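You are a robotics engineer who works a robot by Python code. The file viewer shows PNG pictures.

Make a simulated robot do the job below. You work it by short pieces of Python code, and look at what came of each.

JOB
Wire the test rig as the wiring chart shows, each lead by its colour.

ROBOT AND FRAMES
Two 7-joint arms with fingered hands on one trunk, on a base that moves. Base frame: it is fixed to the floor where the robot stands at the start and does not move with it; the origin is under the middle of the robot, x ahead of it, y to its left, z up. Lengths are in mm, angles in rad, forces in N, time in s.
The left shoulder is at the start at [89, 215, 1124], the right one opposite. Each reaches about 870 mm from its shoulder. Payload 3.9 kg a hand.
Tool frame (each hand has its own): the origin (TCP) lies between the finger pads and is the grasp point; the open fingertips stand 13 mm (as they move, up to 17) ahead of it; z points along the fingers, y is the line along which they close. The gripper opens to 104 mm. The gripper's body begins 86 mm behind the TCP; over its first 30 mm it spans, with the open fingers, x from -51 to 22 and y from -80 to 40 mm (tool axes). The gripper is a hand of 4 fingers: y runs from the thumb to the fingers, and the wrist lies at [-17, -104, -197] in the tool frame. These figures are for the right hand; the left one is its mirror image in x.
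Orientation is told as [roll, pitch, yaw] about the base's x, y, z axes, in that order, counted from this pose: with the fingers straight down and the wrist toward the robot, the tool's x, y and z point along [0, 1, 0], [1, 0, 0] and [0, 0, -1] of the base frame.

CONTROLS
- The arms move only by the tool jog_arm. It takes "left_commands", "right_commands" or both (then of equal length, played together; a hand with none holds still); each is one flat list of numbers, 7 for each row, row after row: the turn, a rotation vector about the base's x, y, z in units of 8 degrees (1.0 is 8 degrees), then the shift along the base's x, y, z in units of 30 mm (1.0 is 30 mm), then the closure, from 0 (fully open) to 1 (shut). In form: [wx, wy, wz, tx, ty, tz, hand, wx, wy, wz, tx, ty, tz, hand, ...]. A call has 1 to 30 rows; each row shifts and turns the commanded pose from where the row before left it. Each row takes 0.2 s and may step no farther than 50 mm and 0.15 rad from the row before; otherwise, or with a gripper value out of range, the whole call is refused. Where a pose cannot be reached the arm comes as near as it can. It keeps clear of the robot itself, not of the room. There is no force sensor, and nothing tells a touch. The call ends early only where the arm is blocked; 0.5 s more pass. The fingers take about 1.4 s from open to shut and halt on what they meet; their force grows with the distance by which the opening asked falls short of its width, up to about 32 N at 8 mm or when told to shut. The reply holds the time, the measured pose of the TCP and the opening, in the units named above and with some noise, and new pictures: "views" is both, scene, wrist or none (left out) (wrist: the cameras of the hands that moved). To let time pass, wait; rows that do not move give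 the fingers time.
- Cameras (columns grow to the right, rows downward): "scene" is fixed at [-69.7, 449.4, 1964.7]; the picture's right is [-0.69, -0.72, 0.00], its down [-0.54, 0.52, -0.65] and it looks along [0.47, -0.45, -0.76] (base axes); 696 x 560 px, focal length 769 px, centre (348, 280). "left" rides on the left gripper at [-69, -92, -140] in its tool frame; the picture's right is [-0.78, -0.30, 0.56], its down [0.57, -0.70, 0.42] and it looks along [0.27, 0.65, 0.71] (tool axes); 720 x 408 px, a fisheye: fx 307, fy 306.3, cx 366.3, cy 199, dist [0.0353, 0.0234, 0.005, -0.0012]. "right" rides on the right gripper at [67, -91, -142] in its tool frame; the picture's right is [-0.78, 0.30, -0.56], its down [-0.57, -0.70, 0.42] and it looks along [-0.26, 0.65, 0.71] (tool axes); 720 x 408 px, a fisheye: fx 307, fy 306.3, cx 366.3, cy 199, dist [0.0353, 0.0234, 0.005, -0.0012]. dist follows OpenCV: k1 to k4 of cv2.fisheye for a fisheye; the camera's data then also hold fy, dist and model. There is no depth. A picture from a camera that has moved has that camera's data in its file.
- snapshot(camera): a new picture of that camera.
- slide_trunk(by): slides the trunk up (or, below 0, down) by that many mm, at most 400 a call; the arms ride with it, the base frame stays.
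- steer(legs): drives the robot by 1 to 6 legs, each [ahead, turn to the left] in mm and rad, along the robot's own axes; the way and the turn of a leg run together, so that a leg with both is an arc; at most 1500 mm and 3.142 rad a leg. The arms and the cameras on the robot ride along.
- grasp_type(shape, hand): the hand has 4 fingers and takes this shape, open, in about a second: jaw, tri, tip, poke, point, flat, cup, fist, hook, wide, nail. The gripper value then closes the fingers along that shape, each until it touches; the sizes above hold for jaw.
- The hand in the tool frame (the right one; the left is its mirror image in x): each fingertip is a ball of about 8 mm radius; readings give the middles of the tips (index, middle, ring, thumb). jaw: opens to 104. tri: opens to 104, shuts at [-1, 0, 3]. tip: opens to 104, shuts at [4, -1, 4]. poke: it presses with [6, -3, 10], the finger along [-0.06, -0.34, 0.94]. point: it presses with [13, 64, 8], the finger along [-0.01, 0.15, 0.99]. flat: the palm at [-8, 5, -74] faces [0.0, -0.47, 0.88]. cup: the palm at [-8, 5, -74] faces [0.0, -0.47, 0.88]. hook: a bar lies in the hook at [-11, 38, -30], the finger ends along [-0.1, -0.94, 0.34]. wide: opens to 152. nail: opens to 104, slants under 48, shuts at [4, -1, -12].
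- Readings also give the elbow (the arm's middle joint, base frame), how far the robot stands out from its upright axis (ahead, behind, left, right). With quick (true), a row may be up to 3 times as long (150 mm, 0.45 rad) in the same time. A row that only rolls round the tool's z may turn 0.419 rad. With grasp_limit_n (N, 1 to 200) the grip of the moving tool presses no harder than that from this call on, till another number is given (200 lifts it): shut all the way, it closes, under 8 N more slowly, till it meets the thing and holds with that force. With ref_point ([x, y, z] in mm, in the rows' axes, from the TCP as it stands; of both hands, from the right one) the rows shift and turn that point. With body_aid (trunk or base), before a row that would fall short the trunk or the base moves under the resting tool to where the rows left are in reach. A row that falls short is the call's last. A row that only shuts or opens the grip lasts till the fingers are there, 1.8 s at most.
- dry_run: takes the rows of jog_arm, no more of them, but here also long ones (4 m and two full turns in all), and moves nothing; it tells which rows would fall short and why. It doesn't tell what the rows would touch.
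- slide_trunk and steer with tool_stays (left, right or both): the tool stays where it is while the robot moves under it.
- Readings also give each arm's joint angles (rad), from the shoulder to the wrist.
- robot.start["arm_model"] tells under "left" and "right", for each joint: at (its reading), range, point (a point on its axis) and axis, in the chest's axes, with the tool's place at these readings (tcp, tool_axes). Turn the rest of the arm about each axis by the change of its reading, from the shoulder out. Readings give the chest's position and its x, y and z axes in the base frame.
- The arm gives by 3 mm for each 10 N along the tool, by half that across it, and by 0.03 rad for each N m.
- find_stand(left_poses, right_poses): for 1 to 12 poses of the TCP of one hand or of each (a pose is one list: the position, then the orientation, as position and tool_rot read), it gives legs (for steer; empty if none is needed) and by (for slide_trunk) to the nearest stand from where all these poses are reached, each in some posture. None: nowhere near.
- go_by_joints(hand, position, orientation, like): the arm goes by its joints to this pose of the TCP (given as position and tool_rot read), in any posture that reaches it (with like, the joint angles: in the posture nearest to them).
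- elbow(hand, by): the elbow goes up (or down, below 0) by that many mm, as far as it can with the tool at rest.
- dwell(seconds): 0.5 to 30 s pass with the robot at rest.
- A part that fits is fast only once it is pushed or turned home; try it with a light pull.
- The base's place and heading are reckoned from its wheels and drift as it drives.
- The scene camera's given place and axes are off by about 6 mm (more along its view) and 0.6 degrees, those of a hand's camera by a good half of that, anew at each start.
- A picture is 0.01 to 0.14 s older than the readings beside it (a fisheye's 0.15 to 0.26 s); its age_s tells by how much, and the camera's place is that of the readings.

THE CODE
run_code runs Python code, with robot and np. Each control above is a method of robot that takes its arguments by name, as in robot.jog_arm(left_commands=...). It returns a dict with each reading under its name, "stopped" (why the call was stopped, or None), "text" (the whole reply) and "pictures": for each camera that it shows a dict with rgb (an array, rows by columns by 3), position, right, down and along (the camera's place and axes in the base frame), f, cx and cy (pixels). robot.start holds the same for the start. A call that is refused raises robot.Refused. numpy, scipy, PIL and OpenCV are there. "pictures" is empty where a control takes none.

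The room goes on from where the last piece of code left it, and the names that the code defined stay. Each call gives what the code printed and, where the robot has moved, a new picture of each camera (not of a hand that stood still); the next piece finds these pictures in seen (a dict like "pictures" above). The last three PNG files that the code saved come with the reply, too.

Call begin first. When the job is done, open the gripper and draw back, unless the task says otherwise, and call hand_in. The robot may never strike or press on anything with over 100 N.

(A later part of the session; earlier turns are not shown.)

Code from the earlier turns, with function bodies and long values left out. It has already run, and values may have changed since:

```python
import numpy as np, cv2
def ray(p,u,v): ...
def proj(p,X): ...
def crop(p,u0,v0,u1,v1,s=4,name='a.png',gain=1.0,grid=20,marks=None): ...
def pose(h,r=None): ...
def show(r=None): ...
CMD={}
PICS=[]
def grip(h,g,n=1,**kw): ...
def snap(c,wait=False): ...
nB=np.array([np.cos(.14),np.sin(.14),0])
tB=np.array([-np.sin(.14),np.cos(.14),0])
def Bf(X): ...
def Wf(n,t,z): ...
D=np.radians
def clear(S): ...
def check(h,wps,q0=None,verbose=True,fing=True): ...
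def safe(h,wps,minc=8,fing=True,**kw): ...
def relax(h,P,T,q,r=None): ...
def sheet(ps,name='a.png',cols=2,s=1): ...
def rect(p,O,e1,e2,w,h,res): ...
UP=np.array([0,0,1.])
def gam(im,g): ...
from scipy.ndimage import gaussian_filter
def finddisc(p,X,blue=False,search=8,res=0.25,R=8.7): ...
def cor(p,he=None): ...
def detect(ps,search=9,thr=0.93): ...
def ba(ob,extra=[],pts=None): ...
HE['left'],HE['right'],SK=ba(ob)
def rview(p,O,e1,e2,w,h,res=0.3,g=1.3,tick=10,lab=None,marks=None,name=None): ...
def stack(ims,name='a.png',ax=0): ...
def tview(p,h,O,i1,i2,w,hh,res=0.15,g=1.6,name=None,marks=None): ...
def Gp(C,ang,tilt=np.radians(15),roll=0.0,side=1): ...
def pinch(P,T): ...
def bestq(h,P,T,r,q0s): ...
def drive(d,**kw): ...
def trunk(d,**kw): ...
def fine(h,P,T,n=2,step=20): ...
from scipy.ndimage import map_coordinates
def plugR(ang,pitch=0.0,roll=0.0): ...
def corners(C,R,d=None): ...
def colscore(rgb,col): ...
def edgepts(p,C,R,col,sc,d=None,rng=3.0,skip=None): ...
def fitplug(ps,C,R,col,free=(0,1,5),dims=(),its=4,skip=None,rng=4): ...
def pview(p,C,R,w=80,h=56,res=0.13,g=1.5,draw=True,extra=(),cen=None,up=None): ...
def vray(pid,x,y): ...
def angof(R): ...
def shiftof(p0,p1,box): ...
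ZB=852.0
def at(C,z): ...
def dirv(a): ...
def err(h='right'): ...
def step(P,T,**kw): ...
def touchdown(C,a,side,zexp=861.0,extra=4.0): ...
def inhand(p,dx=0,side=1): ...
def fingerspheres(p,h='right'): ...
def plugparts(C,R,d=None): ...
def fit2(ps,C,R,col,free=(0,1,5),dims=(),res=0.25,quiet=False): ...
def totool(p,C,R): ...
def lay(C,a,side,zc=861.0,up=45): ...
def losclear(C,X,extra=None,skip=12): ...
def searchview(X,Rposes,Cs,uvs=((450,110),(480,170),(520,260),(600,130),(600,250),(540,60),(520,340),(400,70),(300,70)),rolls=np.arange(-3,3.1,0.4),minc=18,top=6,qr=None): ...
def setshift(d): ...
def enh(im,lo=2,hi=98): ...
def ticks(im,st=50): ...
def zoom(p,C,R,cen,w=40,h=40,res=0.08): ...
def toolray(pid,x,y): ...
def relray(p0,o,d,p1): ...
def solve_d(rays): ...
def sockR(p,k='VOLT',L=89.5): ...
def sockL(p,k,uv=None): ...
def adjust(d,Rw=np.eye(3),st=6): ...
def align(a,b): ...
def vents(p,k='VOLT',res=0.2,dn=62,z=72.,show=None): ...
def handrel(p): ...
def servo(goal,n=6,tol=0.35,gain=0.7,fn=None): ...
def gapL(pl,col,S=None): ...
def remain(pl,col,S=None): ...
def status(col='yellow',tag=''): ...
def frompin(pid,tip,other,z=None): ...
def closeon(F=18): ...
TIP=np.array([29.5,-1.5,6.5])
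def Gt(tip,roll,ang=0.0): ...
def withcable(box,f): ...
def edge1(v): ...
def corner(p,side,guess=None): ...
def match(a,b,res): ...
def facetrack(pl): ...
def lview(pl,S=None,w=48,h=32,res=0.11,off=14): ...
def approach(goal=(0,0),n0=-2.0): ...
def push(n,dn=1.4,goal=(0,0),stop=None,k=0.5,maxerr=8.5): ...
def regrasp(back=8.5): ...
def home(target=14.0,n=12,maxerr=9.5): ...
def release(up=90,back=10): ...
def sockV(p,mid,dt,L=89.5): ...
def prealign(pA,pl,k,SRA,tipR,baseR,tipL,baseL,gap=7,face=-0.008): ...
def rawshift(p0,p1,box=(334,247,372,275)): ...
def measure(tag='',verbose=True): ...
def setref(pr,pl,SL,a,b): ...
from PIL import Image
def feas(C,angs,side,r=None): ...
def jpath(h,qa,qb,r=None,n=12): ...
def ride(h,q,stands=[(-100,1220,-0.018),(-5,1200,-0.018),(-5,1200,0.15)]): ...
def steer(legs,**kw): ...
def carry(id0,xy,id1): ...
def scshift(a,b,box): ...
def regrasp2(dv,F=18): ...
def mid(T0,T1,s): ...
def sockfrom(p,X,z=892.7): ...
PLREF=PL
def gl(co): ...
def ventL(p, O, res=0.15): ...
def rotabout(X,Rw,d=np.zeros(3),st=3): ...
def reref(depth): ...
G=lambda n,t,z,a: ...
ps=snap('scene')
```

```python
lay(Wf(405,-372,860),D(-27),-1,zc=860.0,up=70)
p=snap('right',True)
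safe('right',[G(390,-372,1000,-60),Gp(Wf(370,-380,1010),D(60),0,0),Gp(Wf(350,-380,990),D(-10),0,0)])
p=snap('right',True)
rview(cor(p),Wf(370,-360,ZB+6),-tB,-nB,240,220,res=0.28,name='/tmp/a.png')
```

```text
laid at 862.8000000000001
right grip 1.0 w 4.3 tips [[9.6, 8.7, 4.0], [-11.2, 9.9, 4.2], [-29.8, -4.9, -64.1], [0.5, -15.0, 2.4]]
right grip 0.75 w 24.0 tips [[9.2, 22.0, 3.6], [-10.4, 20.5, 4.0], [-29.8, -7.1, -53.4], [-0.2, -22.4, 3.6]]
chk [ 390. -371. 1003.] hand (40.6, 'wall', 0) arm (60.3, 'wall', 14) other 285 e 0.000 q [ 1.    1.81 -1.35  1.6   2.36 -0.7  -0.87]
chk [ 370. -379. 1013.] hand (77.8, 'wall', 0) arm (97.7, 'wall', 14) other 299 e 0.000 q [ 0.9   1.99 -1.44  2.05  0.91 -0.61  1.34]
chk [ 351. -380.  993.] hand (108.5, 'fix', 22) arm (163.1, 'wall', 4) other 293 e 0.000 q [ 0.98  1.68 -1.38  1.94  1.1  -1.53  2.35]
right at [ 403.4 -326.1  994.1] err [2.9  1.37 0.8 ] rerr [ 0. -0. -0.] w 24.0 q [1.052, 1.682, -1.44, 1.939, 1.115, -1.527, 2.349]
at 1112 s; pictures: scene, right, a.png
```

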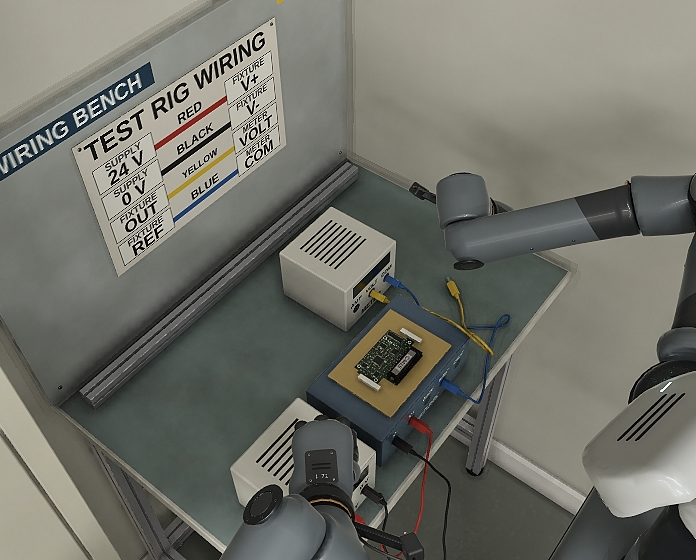

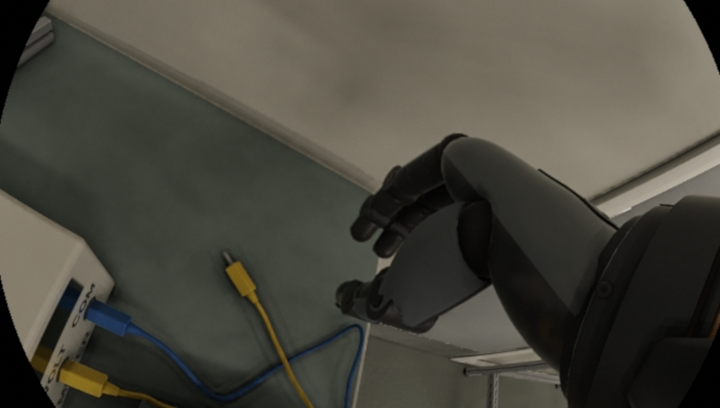

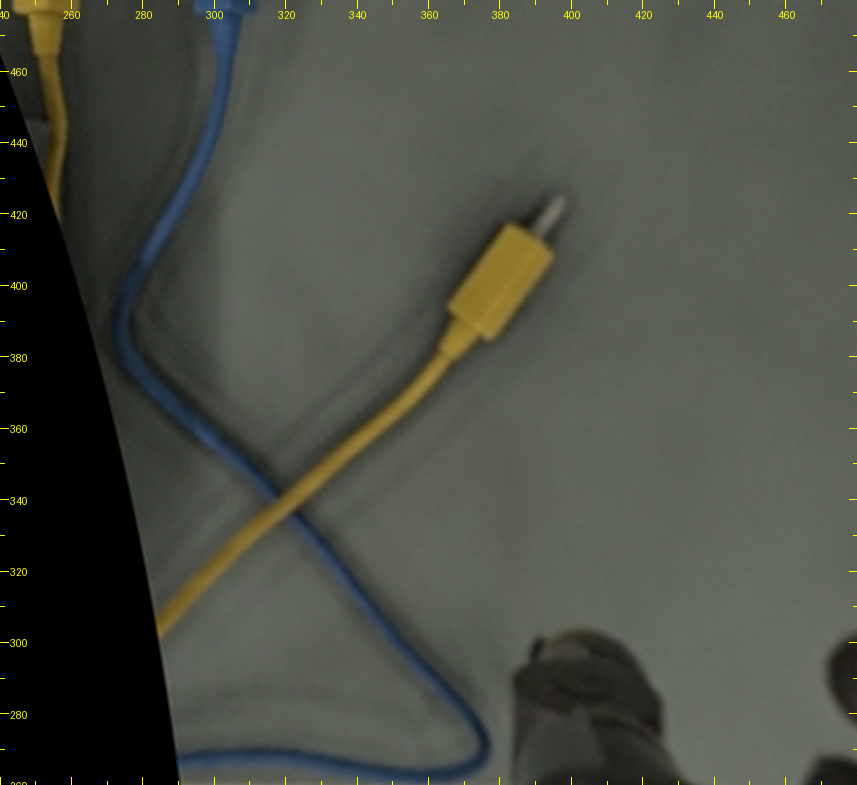

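```python
CY,RY=fit2([p],Wf(401,-380,ZB+6),plugR(D(-37)),'yellow')[:2]; a=angof(RY); p0=p
grip('right',0.76)
safe('right',[Gp(at(CY,912)-6*dirv(a),a,0,0)])
p=snap('right',True); CY,RY=fit2([p],CY,RY,'yellow')[:2]; a=angof(RY)
stack([pview(p0,CY,RY),pview(p,CY,RY)],'/tmp/a.png',1)
check('right',[Gp(at(CY,857),a,0,0)],fing=False)
```

```text
fit2 [ 401.2 -379.8  858. ] ang -36.0 pitch 0.0 rms 0.164 {}
right grip 0.76 w 23.4 tips [[8.7, 20.2, 4.3], [-11.5, 19.8, 3.9], [-29.8, -7.1, -53.4], [-0.2, -22.4, 3.6]]
chk [ 397. -377.  915.] hand (50.0, 'bench', 19) arm (104.7, 'met', 14) other 269 e 0.000 q [ 1.04  1.28 -1.45  1.43  1.27 -1.64  2.62]
right at [ 446.  -317.4  916. ] err [0.22 0.27 0.7 ] rerr [ 0. -0. -0.] w 22.8 q [1.026, 1.276, -1.428, 1.435, 1.264, -1.653, 2.616]
fit2 [ 400.6 -380.3  858. ] ang -36.6 pitch 0.0 rms 0.081 {}
chk [ 401. -381.  860.] hand (8.8, 'bench', 13) arm (52.3, 'met', 14) other 262 e 0.000 q [ 0.97  1.15 -1.46  1.28  1.23 -1.56  2.62]
at 1114 s; pictures: scene, right, a.png
```

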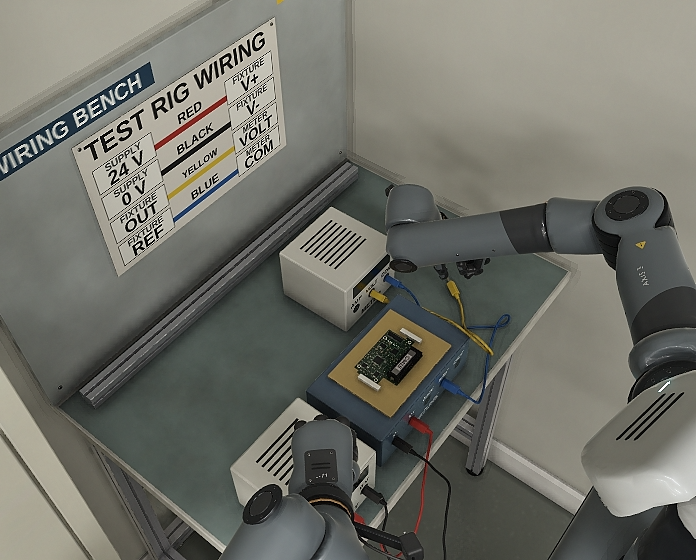

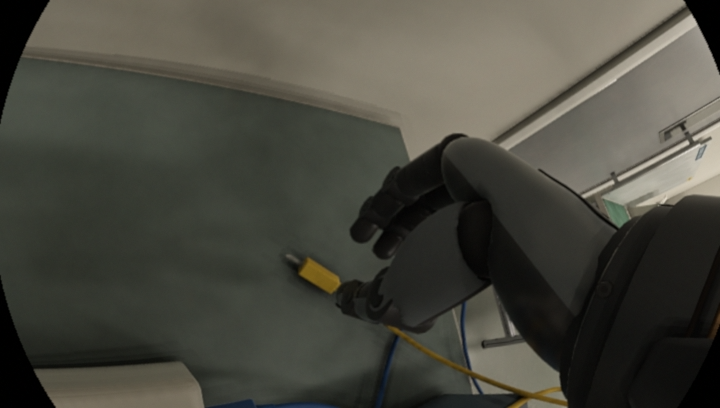

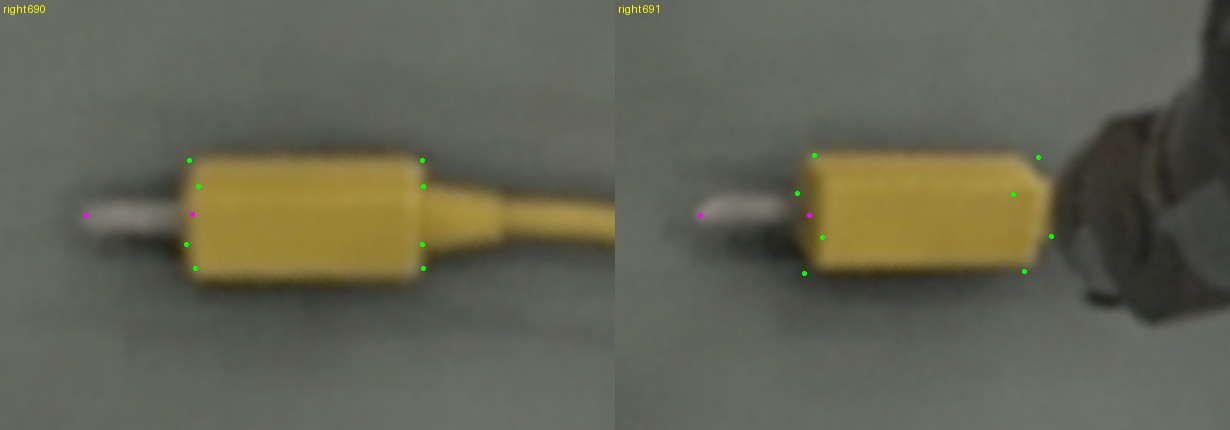

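```python
touchdown(CY-1.5*dirv(a),a,1,860)
p=snap('right',True); i1=pview(p,*inhand(p,1.8,1))
grip('right',1.0,n=2,grasp_limit_n=5)
p=snap('right',True); stack([i1,pview(p,*inhand(p,1.8,1))],'/tmp/a.png',1)
```

```text
off [ 1.1 -0.4  2. ] log [(3.0, -0.4), (1.5, -1.1), (0.0, 0.0), (-1.5, 1.2), (-3.0, 2.8)] contact z 859.8
right grip 1.0 w 2.2 tips [[8.1, 9.9, 4.9], [-10.9, 9.1, 4.2], [-29.9, -7.2, -56.7], [0.1, -14.3, 3.2]]
at 1124 s; pictures: scene, right, a.png
```

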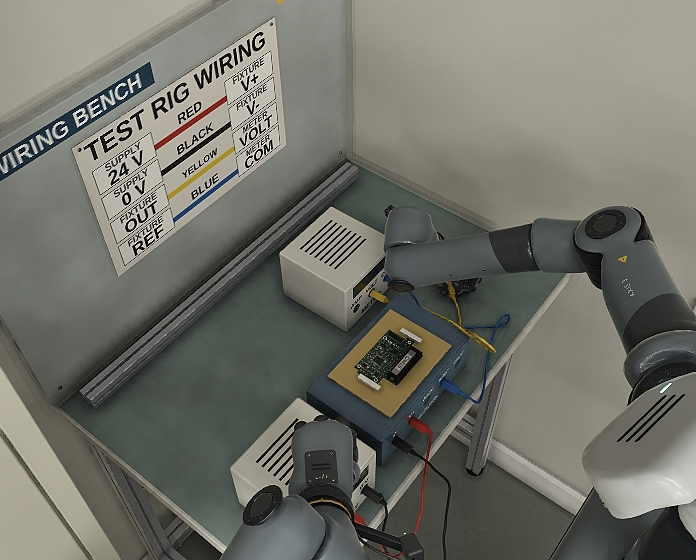

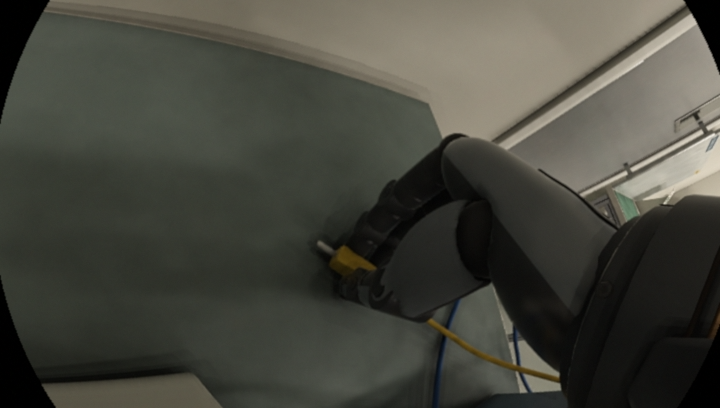

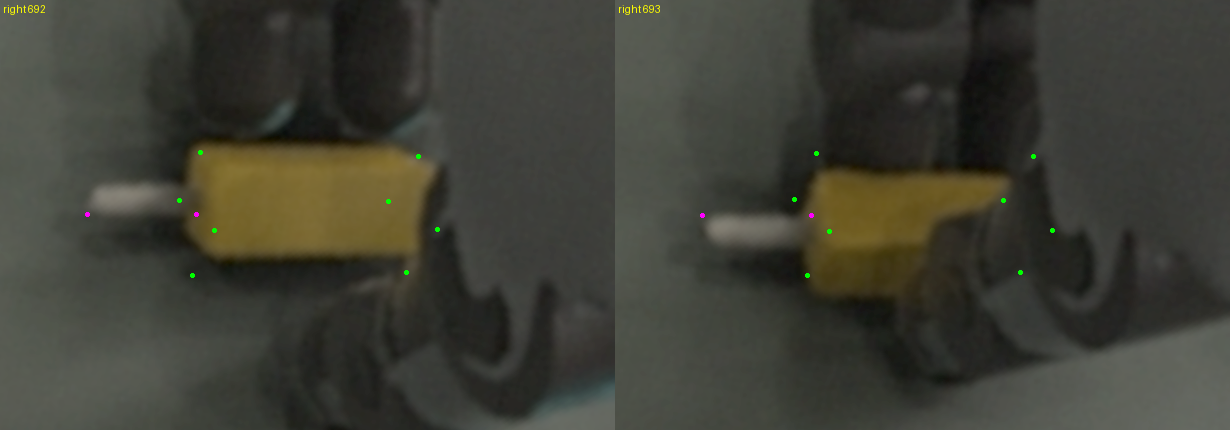

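```python
grip('right',1.0,n=2,grasp_limit_n=18)
Pc,Tc=CMD['right']; step(Pc+6*UP,Tc,st=3); step(Pc+30*UP,Tc,st=10)
p=snap('right',True); stack([pview(p,*inhand(p,1.8,1))],'/tmp/a.png',1)
safe('right',[Gp(Wf(375,-378,935),D(-30),0,0),Gp(Wf(320,-380,985),D(-20),0,0)],step=15)
steer([[-116,0]],tool_stays='right')
trunk(88,tool_stays='right')
safe('right',[Gp(Wf(230,-370,1010),D(-15),0,D(5))],step=15)
show()
```

```text
right grip 1.0 w 2.4 tips [[7.1, 9.4, 4.2], [-11.3, 8.8, 3.8], [-29.7, -3.9, -64.2], [-1.7, -13.9, 3.8]]
chk [ 376. -378.  938.] hand (49.8, 'bench', 19) arm (109.8, 'met', 14) other 273 e 0.000 q [ 1.    1.41 -1.4   1.63  1.22 -1.65  2.58]
chk [ 321. -380.  988.] hand (90.0, 'bench', 19) arm (156.2, 'pcb2', 14) other 284 e 0.000 q [ 0.98  1.71 -1.38  1.99  1.18 -1.6   2.5 ]
right at [ 371.3 -330.9  989.4] err [0.52 0.92 1.1 ] rerr [-0. -0. -0.] w 2.0 q [0.974, 1.705, -1.374, 1.983, 1.178, -1.604, 2.505]
None
base [-236.62  158.37 1261.7 ] [-257.4, 127.2, 0.122] R [ 323.61 -378.76  990.2 ] L [ 171.09  119.8  1111.3 ]
base [-237.21  159.16 1346.4 ] R [ 324.86 -377.83  989.7 ] L [ 172.74  120.07 1200.  ]
chk [ 231. -371. 1013.] hand (114.3, 'fix', 22) arm (169.5, 'wall', 4) other 270 e 0.000 q [ 0.94  1.61 -1.44  1.87  1.14 -1.42  2.45]
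right at [ 278.8 -335.  1013. ] err [-1.44 -0.32 -0.29] rerr [ 0. -0. -0.] w 2.0 q [0.913, 1.607, -1.408, 1.871, 1.134, -1.422, 2.445]
left [153.8, 142.9, 1200.3] [-0.001, -0.495, -0.697] w 0.0 fist q [1.089, 1.272, -0.96, 2.48, -2.403, 0.752, -2.145] elb [-58.1, 609.5, 1359.2]
right [278.8, -335.0, 1013.0] [0.002, 0.088, -1.693] w 2.0 tri q [0.913, 1.607, -1.408, 1.871, 1.134, -1.422, 2.445] elb [-22.8, -351.0, 1380.2]
t 1136.5 base [-257.4, 127.2, 0.122] chest [-257.3, 124.0, 1346.9]
at 1136 s; pictures: scene, right, left, a.png
```

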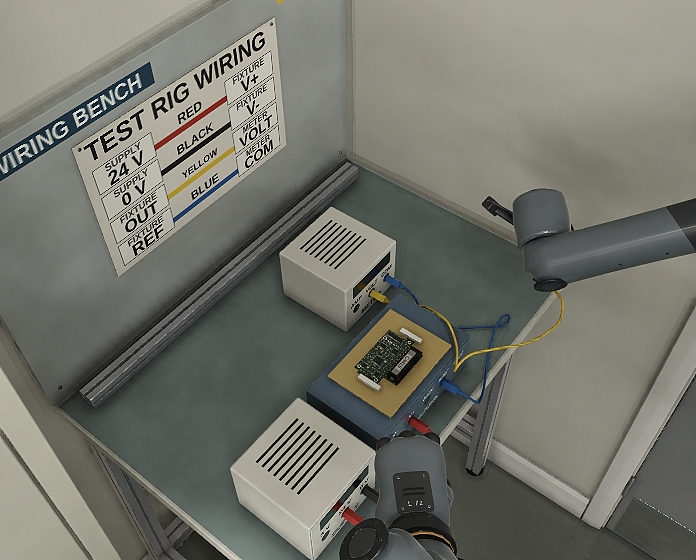

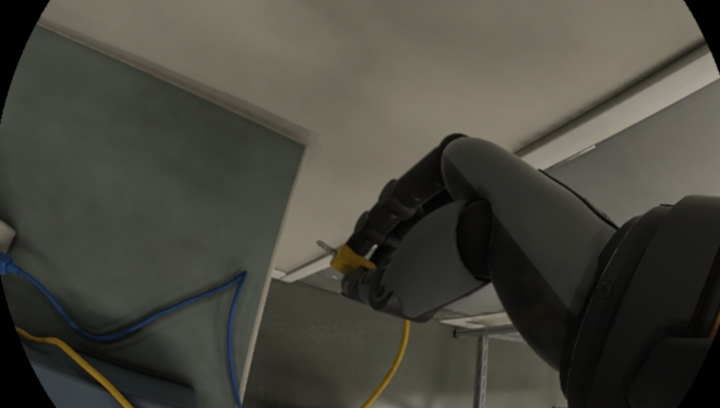

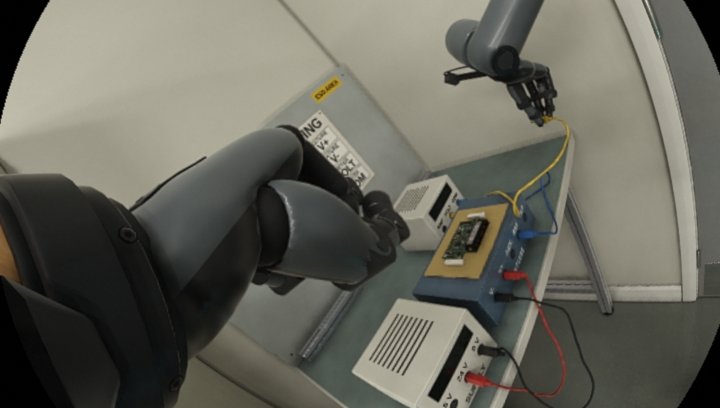

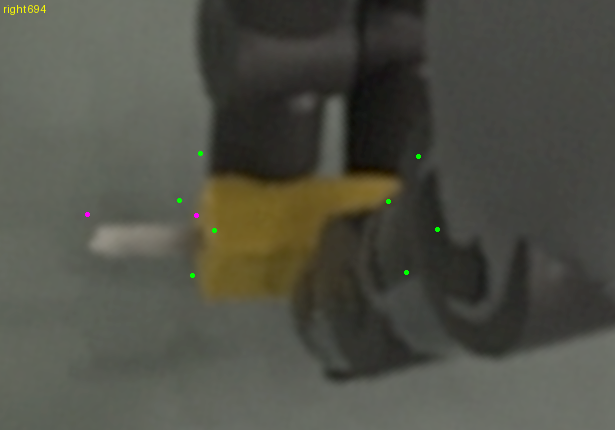

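```python
S=SK['OUT']; RO=D(33); print(Bf(S))
safe('right',[Gp(Wf(140,-350,980),D(-5),0,D(15)),Gt(S-150*nB-80*tB+40*UP,D(28)),Gt(S-135*nB-20*tB,RO)],step=15)
ps=snap('scene'); crop(ps,380,270,600,480,s=4,name='/tmp/b.png')
```

```text
[ 295.13 -220.95  892.73]
chk [ 141. -351.  983.] hand (137.0, 'fix', 22) arm (162.8, 'wall', 4) other 291 e 0.000 q [ 0.76  1.89 -1.48  2.15  1.08 -1.06  2.37]
chk [ 114. -306.  938.] hand (133.7, 'bench', 19) arm (162.7, 'wall', 4) other 299 e 0.000 q [ 0.69  1.87 -1.54  2.16  1.15 -0.8   2.25]
chk [ 129. -247.  898.] hand (100.5, 'bench', 18) arm (159.6, 'wall', 4) other 295 e 0.000 q [ 0.68  1.7  -1.55  2.12  1.11 -0.78  2.36]
right at [ 159.1 -226.8  897.7] err [-3.29 -0.31 -0.15] rerr [ 0. -0. -0.] w 2.0 q [0.663, 1.703, -1.546, 2.121, 1.089, -0.771, 2.37]
at 1141 s; pictures: scene, right, b.png
```

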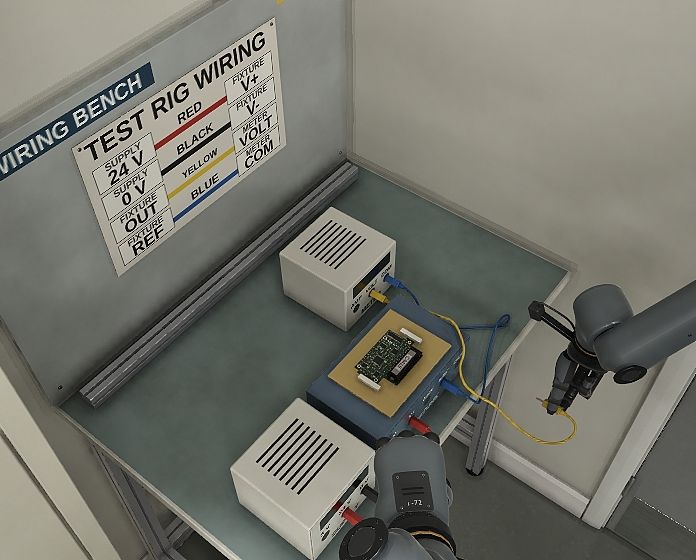

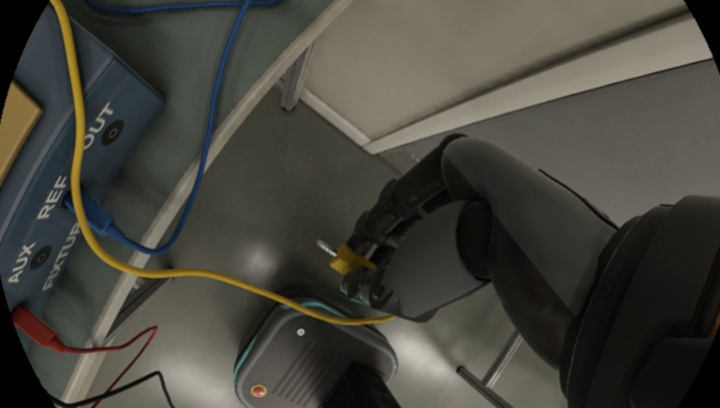

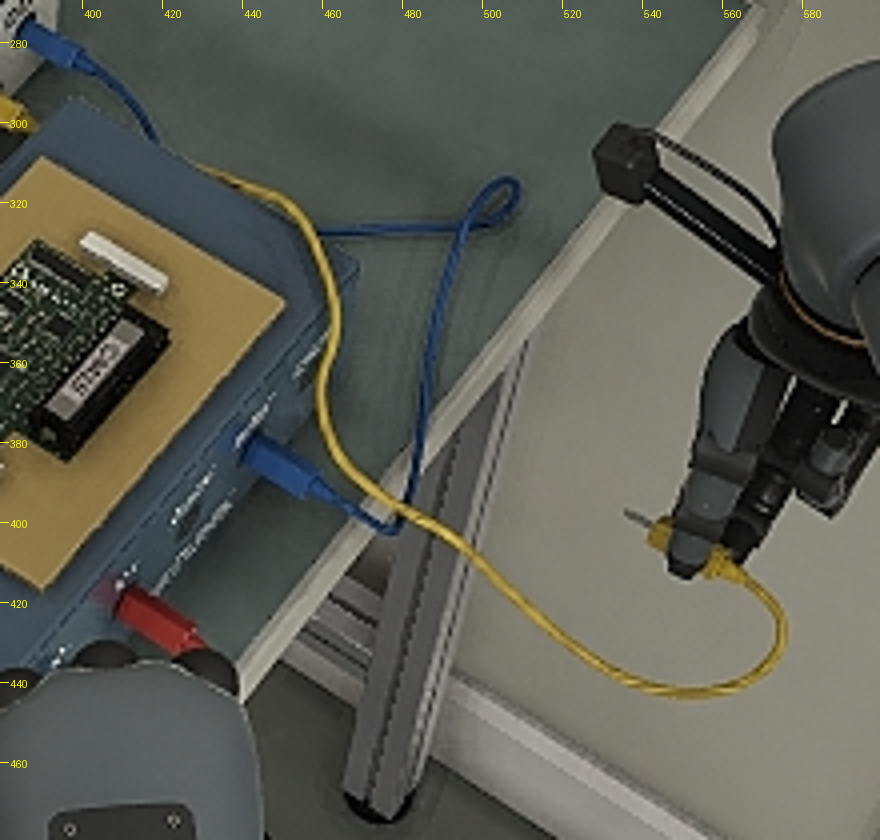

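```python
safe('right',[Gp(Wf(130,-390,905),0.0,0,D(20)),Gp(Wf(145,-400,800),0.0,0,D(10))],step=15)
ps=snap('scene'); crop(ps,380,270,620,480,s=4,name='/tmp/b.png')
```

```text
chk [ 131. -391.  908.] hand (101.2, 'bench', 18) arm (158.7, 'wall', 4) other 296 e 0.000 q [ 0.66  1.75 -1.56  1.9   1.07 -0.78  2.22]
chk [ 146. -401.  803.] hand (72.8, 'bench', 17) arm (145.5, 'bench', 14) other 286 e 0.000 q [ 0.57  1.4  -1.62  1.57  0.75 -0.82  2.49]
right at [ 199.1 -375.9  803. ] err [-1.27  0.39 -0.25] rerr [-0.  0.  0.] w 2.0 q [0.592, 1.415, -1.642, 1.595, 0.752, -0.815, 2.494]
at 1145 s; pictures: scene, right, b.png
```

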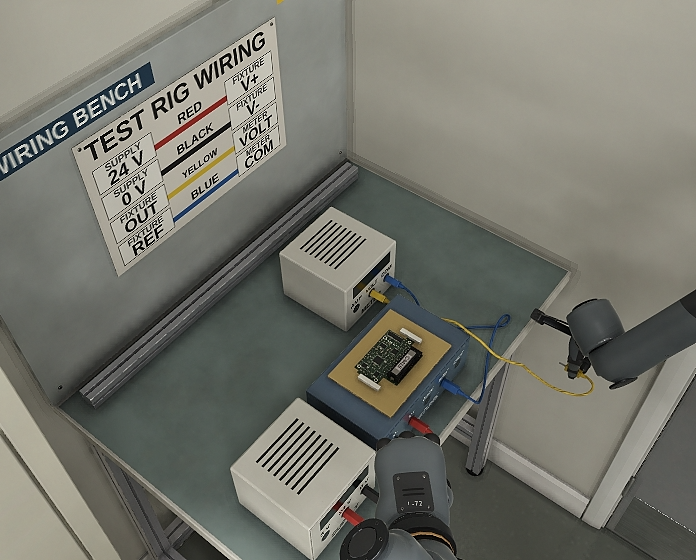

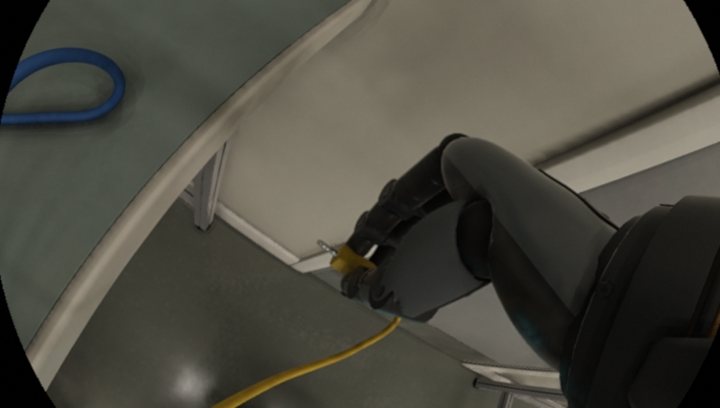

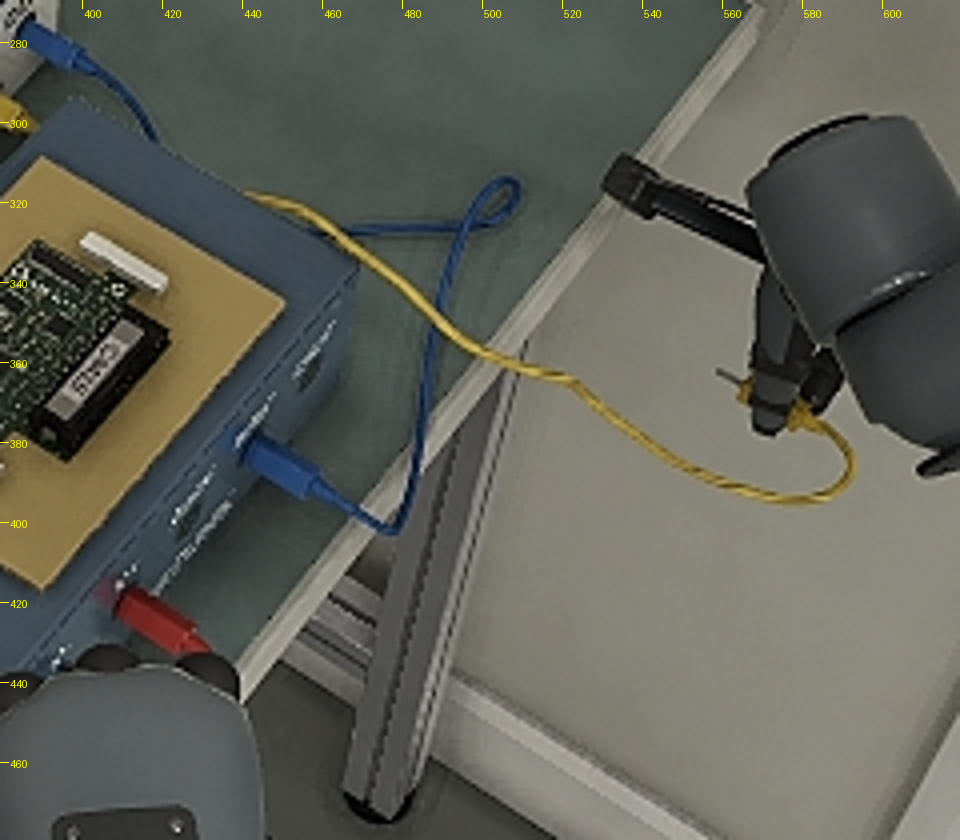

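```python
RO=D(18)
safe('right',[Gp(Wf(140,-370,760),0.0,0,D(0)),Gp(Wf(145,-260,760),0.0,0,D(0)),Gp(Wf(160,-235,830),0.0,0,D(5)),Gt(S-105*nB,RO)],step=15)
ps=snap('scene'); crop(ps,380,270,620,500,s=4,name='/tmp/b.png')
pS=snap('right',True)
```

```text
chk [ 141. -370.  763.] hand (39.1, 'bench', 7) arm (106.9, 'bench', 14) other 277 e 0.000 q [ 0.56  1.23 -1.67  1.52  0.55 -1.02  2.71]
chk [ 146. -260.  763.] hand (36.8, 'bench', 7) arm (103.2, 'bench', 14) other 269 e 0.000 q [ 0.59  1.11 -1.66  1.67  0.53 -1.26  2.83]
chk [ 161. -235.  833.] hand (50.3, 'fix', 7) arm (116.8, 'fix', 14) other 230 e 0.000 q [ 0.66  1.27 -1.59  1.92  0.64 -1.31  2.77]
chk [ 159. -225.  899.] hand (62.4, 'bench', 18) arm (148.8, 'fix', 14) other 224 e 0.000 q [ 0.7   1.53 -1.5   2.13  0.85 -1.14  2.62]
right at [ 188.7 -201.6  898.6] err [-0.39 -0.61 -0.63] rerr [-0.  0. -0.] w 2.5 q [0.682, 1.536, -1.491, 2.138, 0.845, -1.147, 2.627]
at 1151 s; pictures: scene, right, b.png
```

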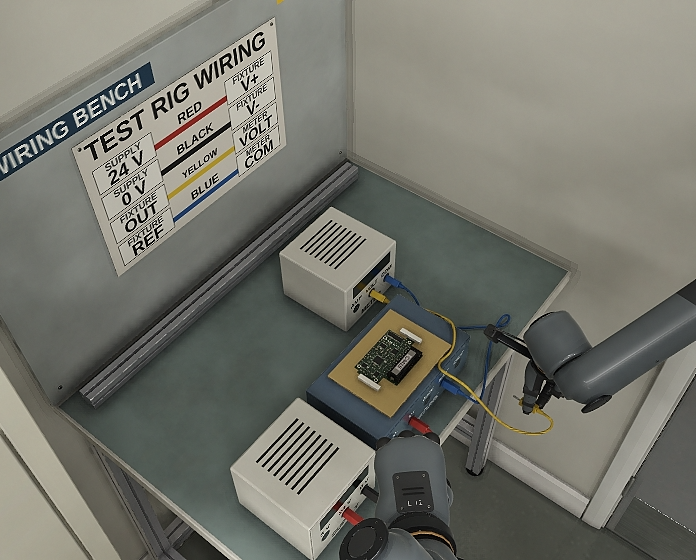

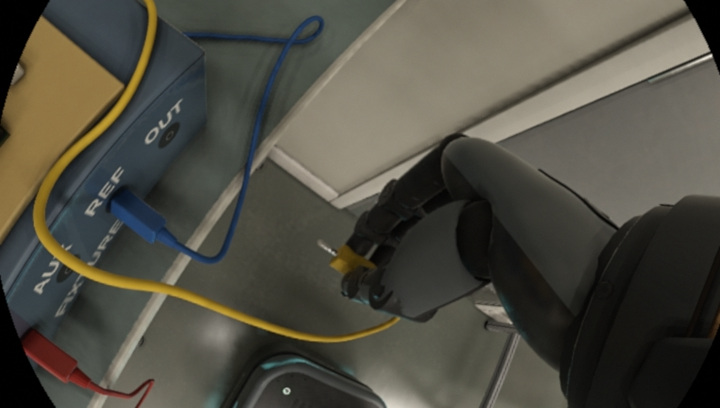

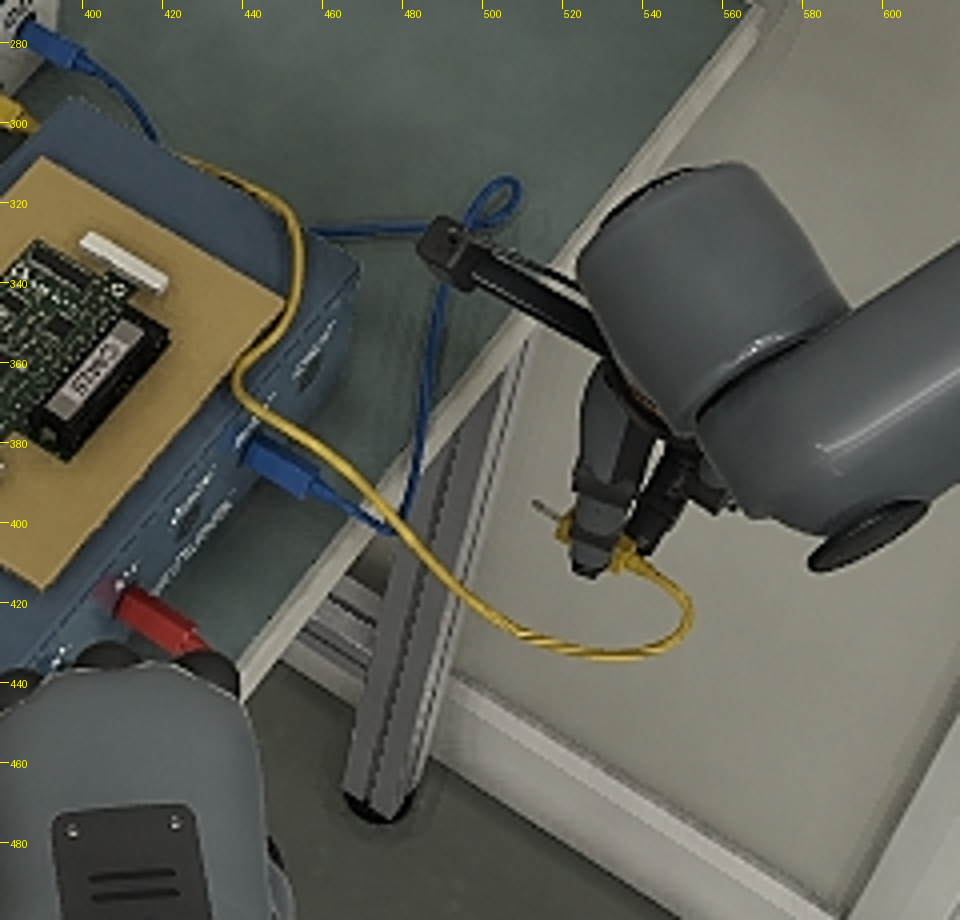

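```python
def corner2(p,g,res=0.25,verbose=False):
    pc=cor(p); out=[]
    for along,outw,L0,L1 in [(nB,-tB,6,70),(tB,-nB,6,110)]:
        O=g+along*(L0+L1)/2; rgb=gaussian_filter(rect(pc,O,outw,along,12,L1-L0,res).astype(np.float32),(3,1,0)); H,W,_=rgb.shape
        R_,B_=rgb[...,0],rgb[...,2]; sc=(R_-B_); ratio=B_/(R_+1e-3); pts=[]
        for y in range(4,H-4,4):
            if rgb[y].sum(1).min()<40: continue
            if not(0.36<np.median(ratio[y,:8])<0.7 and ratio[y,-8:].min()>1.05 and ratio[y].min()>0.33): continue
            gr=np.maximum(-np.gradient(sc[y]),0); w=np.maximum(gr-0.4*gr.max(),0); x=(w*np.arange(W)).sum()/w.sum()
            pts.append(((y-(H-1)/2)*res+(L0+L1)/2,(x-(W-1)/2)*res))
        pts=np.array(pts)
        if verbose: print(len(pts), None if len(pts)<3 else (pts[:,0].min().round(),pts[:,0].max().round(),np.polyfit(pts[:,0],pts[:,1],1).round(3),pts[:,1].std().round(2)))
        out.append(pts)
    if min(len(o) for o in out)<4: return None
    sl=-0.008
    dt=np.median(out[0][:,1]+sl*out[0][:,0]); dn=np.median(out[1][:,1]-sl*out[1][:,0])
    return g-tB*dt-nB*dn
g0=Wf(305.5,-217,938.66)
for i in (442,443,445,469):
    q_=PICS[i]
    if q_['cam']!='right': print(i,q_['cam']); continue
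    c2=corner2(q_,g0,verbose=True); print(i,Bf(corner(q_,-1,g0)),None if c2 is None else Bf(c2))
c2=corner2(pS,g0,verbose=True); print(None if c2 is None else Bf(c2))
stack([rview(cor(pS),S+22*tB,-tB,-UP,130,70,res=0.14,tick=5,g=1.6)],'/tmp/a.png')
```

```text
7 (np.float64(7.0), np.float64(13.0), array([0.02, 0.17]), np.float64(0.04))
102 (np.float64(7.0), np.float64(108.0), array([-0.01, -0.06]), np.float64(0.39))
442 [ 305.06 -217.91  938.66] [ 305.89 -217.3   938.66]
62 (np.float64(7.0), np.float64(68.0), array([ 0.01, -1.23]), np.float64(0.18))
102 (np.float64(7.0), np.float64(108.0), array([-0.01, -0.73]), np.float64(0.37))
443 [ 306.   -216.45  938.66] [ 306.53 -215.85  938.66]
62 (np.float64(7.0), np.float64(68.0), array([ 0.01, -0.48]), np.float64(0.2))
102 (np.float64(7.0), np.float64(108.0), array([-0.01, -0.91]), np.float64(0.37))
445 [ 306.27 -217.2   938.66] [ 306.65 -216.63  938.66]
469 left
55 (np.float64(7.0), np.float64(61.0), array([0.01, 0.25]), np.float64(0.17))
9 (np.float64(65.0), np.float64(73.0), array([-0.03,  2.95]), np.float64(0.08))
[ 304.02 -217.35  938.66]
at 1151 s; pictures: a.png
```

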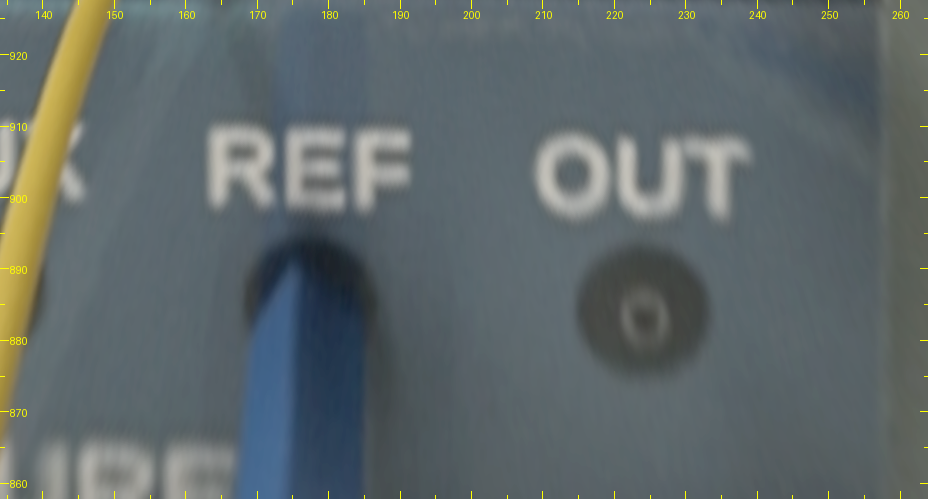

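```python
cS=corner2(pS,g0); SR0=sockfrom(pS,Wf(Bf(S)[0],-224.0,884.2)); offc=SR0-cS; print(Bf(SR0),Bf(offc))
offc=Wf((Bf(offc)[0]-11.9)/2,(Bf(offc)[1]-5.1)/2,-45.96)
safe('right',[Gt(S-50*nB,RO)],step=15)
LOOPS=([175,-110,600],[262,125,905])
PLO=(PLREF[0]-12*nB+5*tB+10*UP,PLREF[1])
Tl=pose('left')[1]
wl=[(Wf(130,60,1100),mid(Tl,PLO[1],0.5)),(Wf(100,-40,960),PLO[1]),PLO]
withcable(LOOPS,lambda: safe('left',wl))
pA=snap('right',True); pl=snap('left')
cA=corner2(pA,cS,verbose=True); print(None if cA is None else Bf(cA))
Image.fromarray(pl['rgb'][60:360,420:720]).resize((900,900),Image.LANCZOS).save('/tmp/l.png')
Cn,Rn=inhand(pA,1.8,1); tip0=pose('right')[0]+pose('right')[1]@TIP
stack([zoom(pA,Cn,Rn,tip0-8*nB),zoom(pl,Cn,Rn,tip0-8*nB,w=48,h=40)],'/tmp/b.png',1)
```

```text
[ 291.89 -222.15  892.7 ] [-12.14  -4.8  -45.96]
chk [ 214. -225.  899.] hand (35.7, 'bench', 19) arm (156.3, 'pcb2', 14) other 224 e 0.000 q [ 0.76  1.41 -1.46  1.97  0.95 -1.19  2.53]
right at [ 242.9 -193.6  899.1] err [-0.65 -0.29 -0.13] rerr [-0.  0. -0.] w 2.5 q [0.747, 1.414, -1.443, 1.974, 0.944, -1.192, 2.532]
chk [ 130.   60. 1100.] hand (171.1, 'sup', 13) arm (214.8, 'cab', 9) other 169 e 0.001 q [ 0.72  0.79 -0.94  2.33 -2.54  1.21 -1.26]
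chk [100. -40. 960.] hand (54.9, 'cable', 17) arm (183.3, 'cable', 14) other 145 e 0.001 q [ 0.27  0.33 -0.96  1.84 -2.58  1.02 -0.64]
chk [ 108. -111.  883.] hand (35.0, 'cable', 22) arm (117.2, 'cable', 14) other 121 e 0.000 q [ 0.32  0.09 -1.02  1.4  -2.64  0.81 -0.69]
left at [121.4 -94.  882.4] err [-0.96  0.56 -0.78] rerr [-0. -0.  0.] w 0.0 q [0.414, 0.129, -1.115, 1.396, -2.606, 0.766, -0.578]
62 (np.float64(7.0), np.float64(68.0), array([ 0.01, -0.45]), np.float64(0.22))
59 (np.float64(50.0), np.float64(108.0), array([-0.01, -1.86]), np.float64(0.2))
[ 306.18 -217.05  938.66]
at 1158 s; pictures: scene, right, left, l.png, b.png
```

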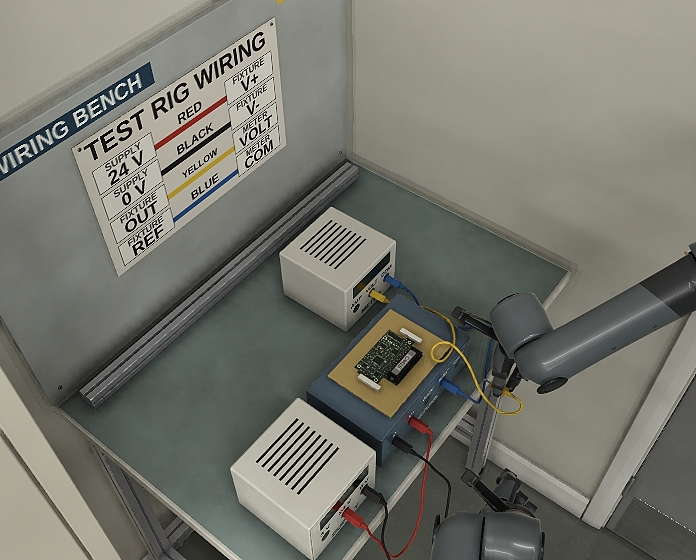

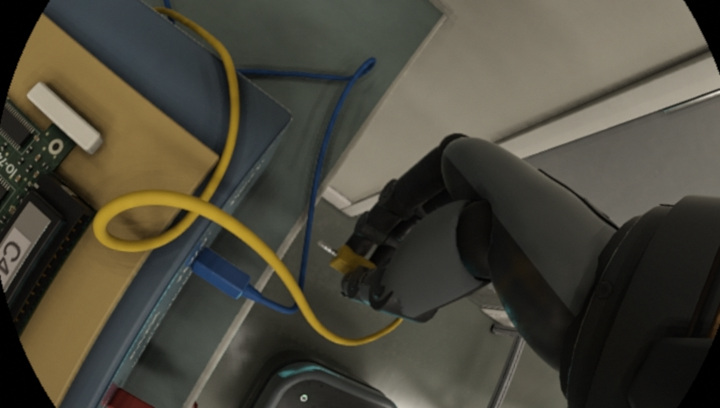

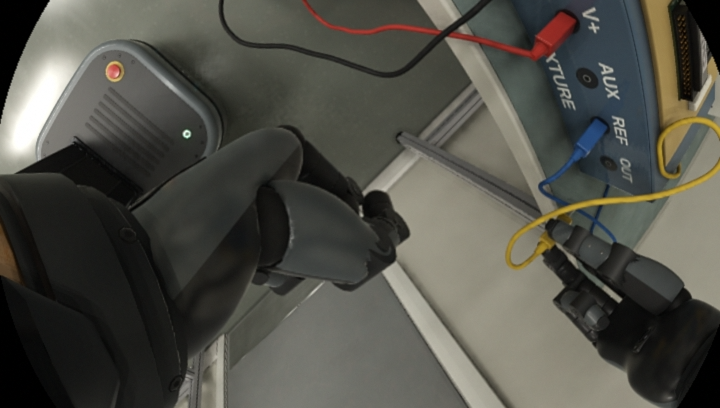

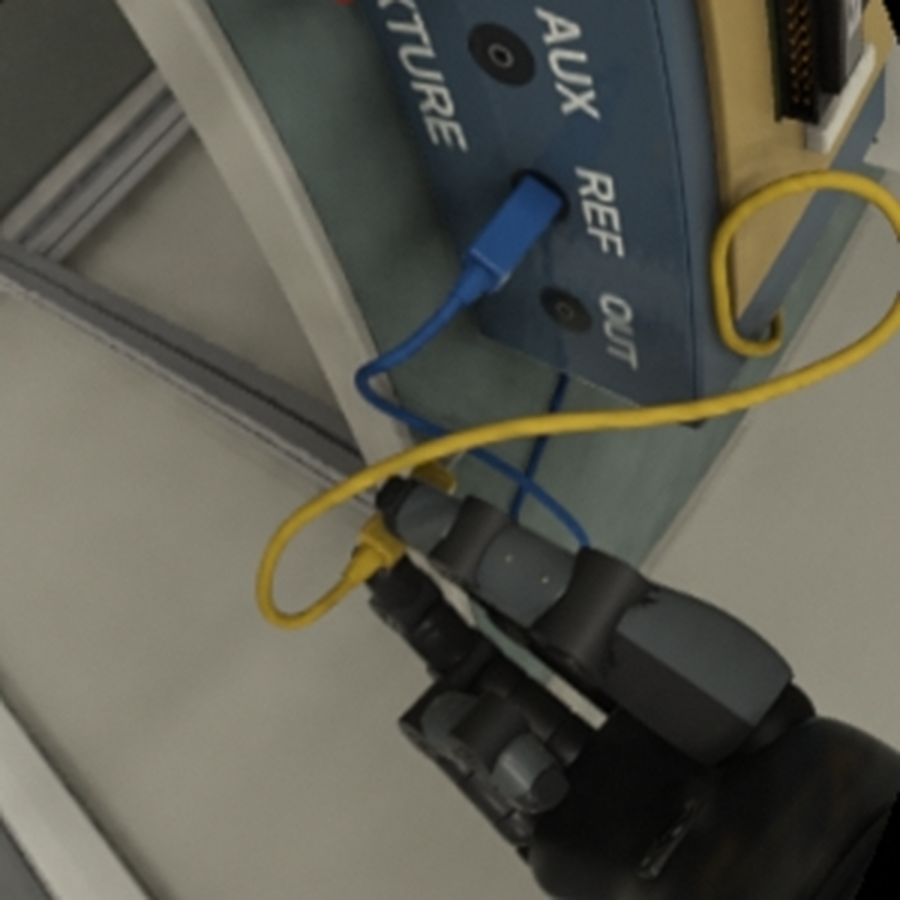

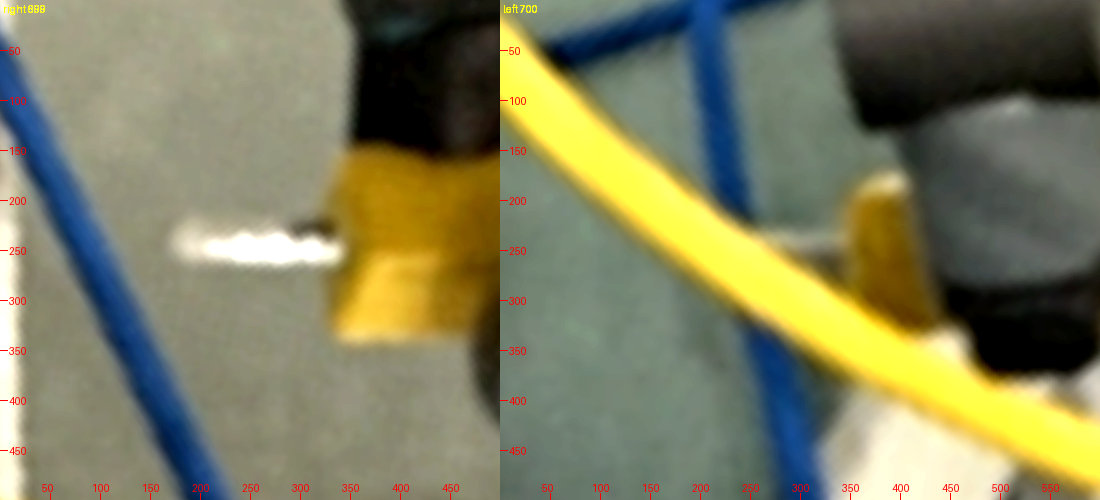

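```python
def cmask(p,col):
    r_,g_,b_=[p['rgb'][...,i].astype(float) for i in range(3)]
    return (b_-np.maximum(r_,g_*0.9))/(b_+20) if col=='blue' else (np.minimum(r_,g_*1.2)-b_*1.6)/(r_+20)
def tricable(pa,uvs,pb,col,zr=(850,1020)):
    m=gaussian_filter(cmask(pb,col),0.6); ca,cb=cor(pa),cor(pb); out=[]
    for uv in uvs:
        o,d=ray(ca,*uv); zs=np.arange(*zr,0.5); X=o+d[None]*((zs-o[2])/d[2])[:,None]
        px=np.array([proj(cb,x) for x in X]).reshape(len(X),-1)[:,:2]; s=map_coordinates(m,[px[:,1],px[:,0]],order=1)
        pk=[i for i in range(1,len(s)-1) if s[i]>=s[i-1] and s[i]>s[i+1] and s[i]>0.3]
        print(uv,[(Bf(X[i]).round(0).tolist(),round(s[i],2)) for i in pk]); out.append([X[i] for i in pk])
    return out
print('blue'); tricable(pA,[(298,305),(303,270),(307,240),(312,205),(320,165),(330,125),(345,92)],pl,'blue',(850,930))
print('yellow'); ys=tricable(pA,[(350,342),(320,330),(300,298),(280,268),(250,238),(215,213),(170,198)],pl,'yellow')
print(Bf(pose('right')[0]+pose('right')[1]@TIP),Bf(np.array(pl['position'])))
```

```text
blue
(298, 305) [([228.0, -184.0, 878.0], np.float64(0.32))]
(303, 270) []
(307, 240) []
(312, 205) []
(320, 165) []
(330, 125) [([274.0, -298.0, 878.0], np.float64(0.33))]
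(345, 92) []
yellow
(350, 342) [([195.0, -179.0, 898.0], np.float64(0.48))]
(320, 330) [([223.0, -178.0, 916.0], np.float64(0.47))]
(300, 298) [([245.0, -187.0, 934.0], np.float64(0.47))]
(280, 268) [([262.0, -192.0, 950.0], np.float64(0.49))]
(250, 238) [([277.0, -194.0, 963.0], np.float64(0.48))]
(215, 213) [([294.0, -197.0, 941.0], np.float64(0.48)), ([293.0, -196.0, 943.0], np.float64(0.44)), ([292.0, -195.0, 956.0], np.float64(0.4)), ([290.0, -193.0, 973.0], np.float64(0.46))]
(170, 198) [([313.0, -191.0, 933.0], np.float64(0.49)), ([302.0, -189.0, 980.0], np.float64(0.48))]
[ 242.9  -220.68  892.55] [ 144.86   -1.13 1022.5 ]
at 1158 s; pictures: none, as the robot has not moved
```

```python
pA0=pA; SRA=cA+offc; print(Bf(SRA))
safe('right',[Gt(SRA-35*nB+4*UP,RO),Gt(SRA-16*nB+1*UP,RO)],step=8,minc=0)
pA=snap('right',True); pl=snap('left')
cA=corner2(pA,cS,verbose=True); print(None if cA is None else Bf(cA))
Image.fromarray(pl['rgb'][60:360,420:720]).resize((900,900),Image.LANCZOS).save('/tmp/l.png')
Cn,Rn=inhand(pA,1.8,1); tip0=pose('right')[0]+pose('right')[1]@TIP
stack([zoom(pA,Cn,Rn,tip0-8*nB),zoom(pl,Cn,Rn,tip0-4*nB,w=48,h=40)],'/tmp/b.png',1)
```

```text
[ 294.16 -222.    892.7 ]
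chk [ 228. -226.  903.] hand (35.1, 'bench', 19) arm (150.7, 'pcb2', 14) other 126 e 0.001 q [ 0.77  1.38 -1.43  1.92  0.97 -1.2   2.5 ]
chk [ 247. -226.  900.] hand (28.9, 'fix', 18) arm (137.5, 'pcb2', 14) other 132 e 0.001 q [ 0.79  1.33 -1.43  1.85  1.   -1.21  2.47]
right at [ 274.6 -189.   900.9] err [-1.81  0.74  0.7 ] rerr [-0.  0. -0.] w 2.5 q [0.819, 1.342, -1.459, 1.864, 1.002, -1.201, 2.48]
62 (np.float64(7.0), np.float64(68.0), array([ 0.01, -0.34]), np.float64(0.2))
51 (np.float64(43.0), np.float64(93.0), array([-0.01, -1.99]), np.float64(0.19))
[ 306.32 -217.14  938.66]
at 1160 s; pictures: scene, right, l.png, b.png
```

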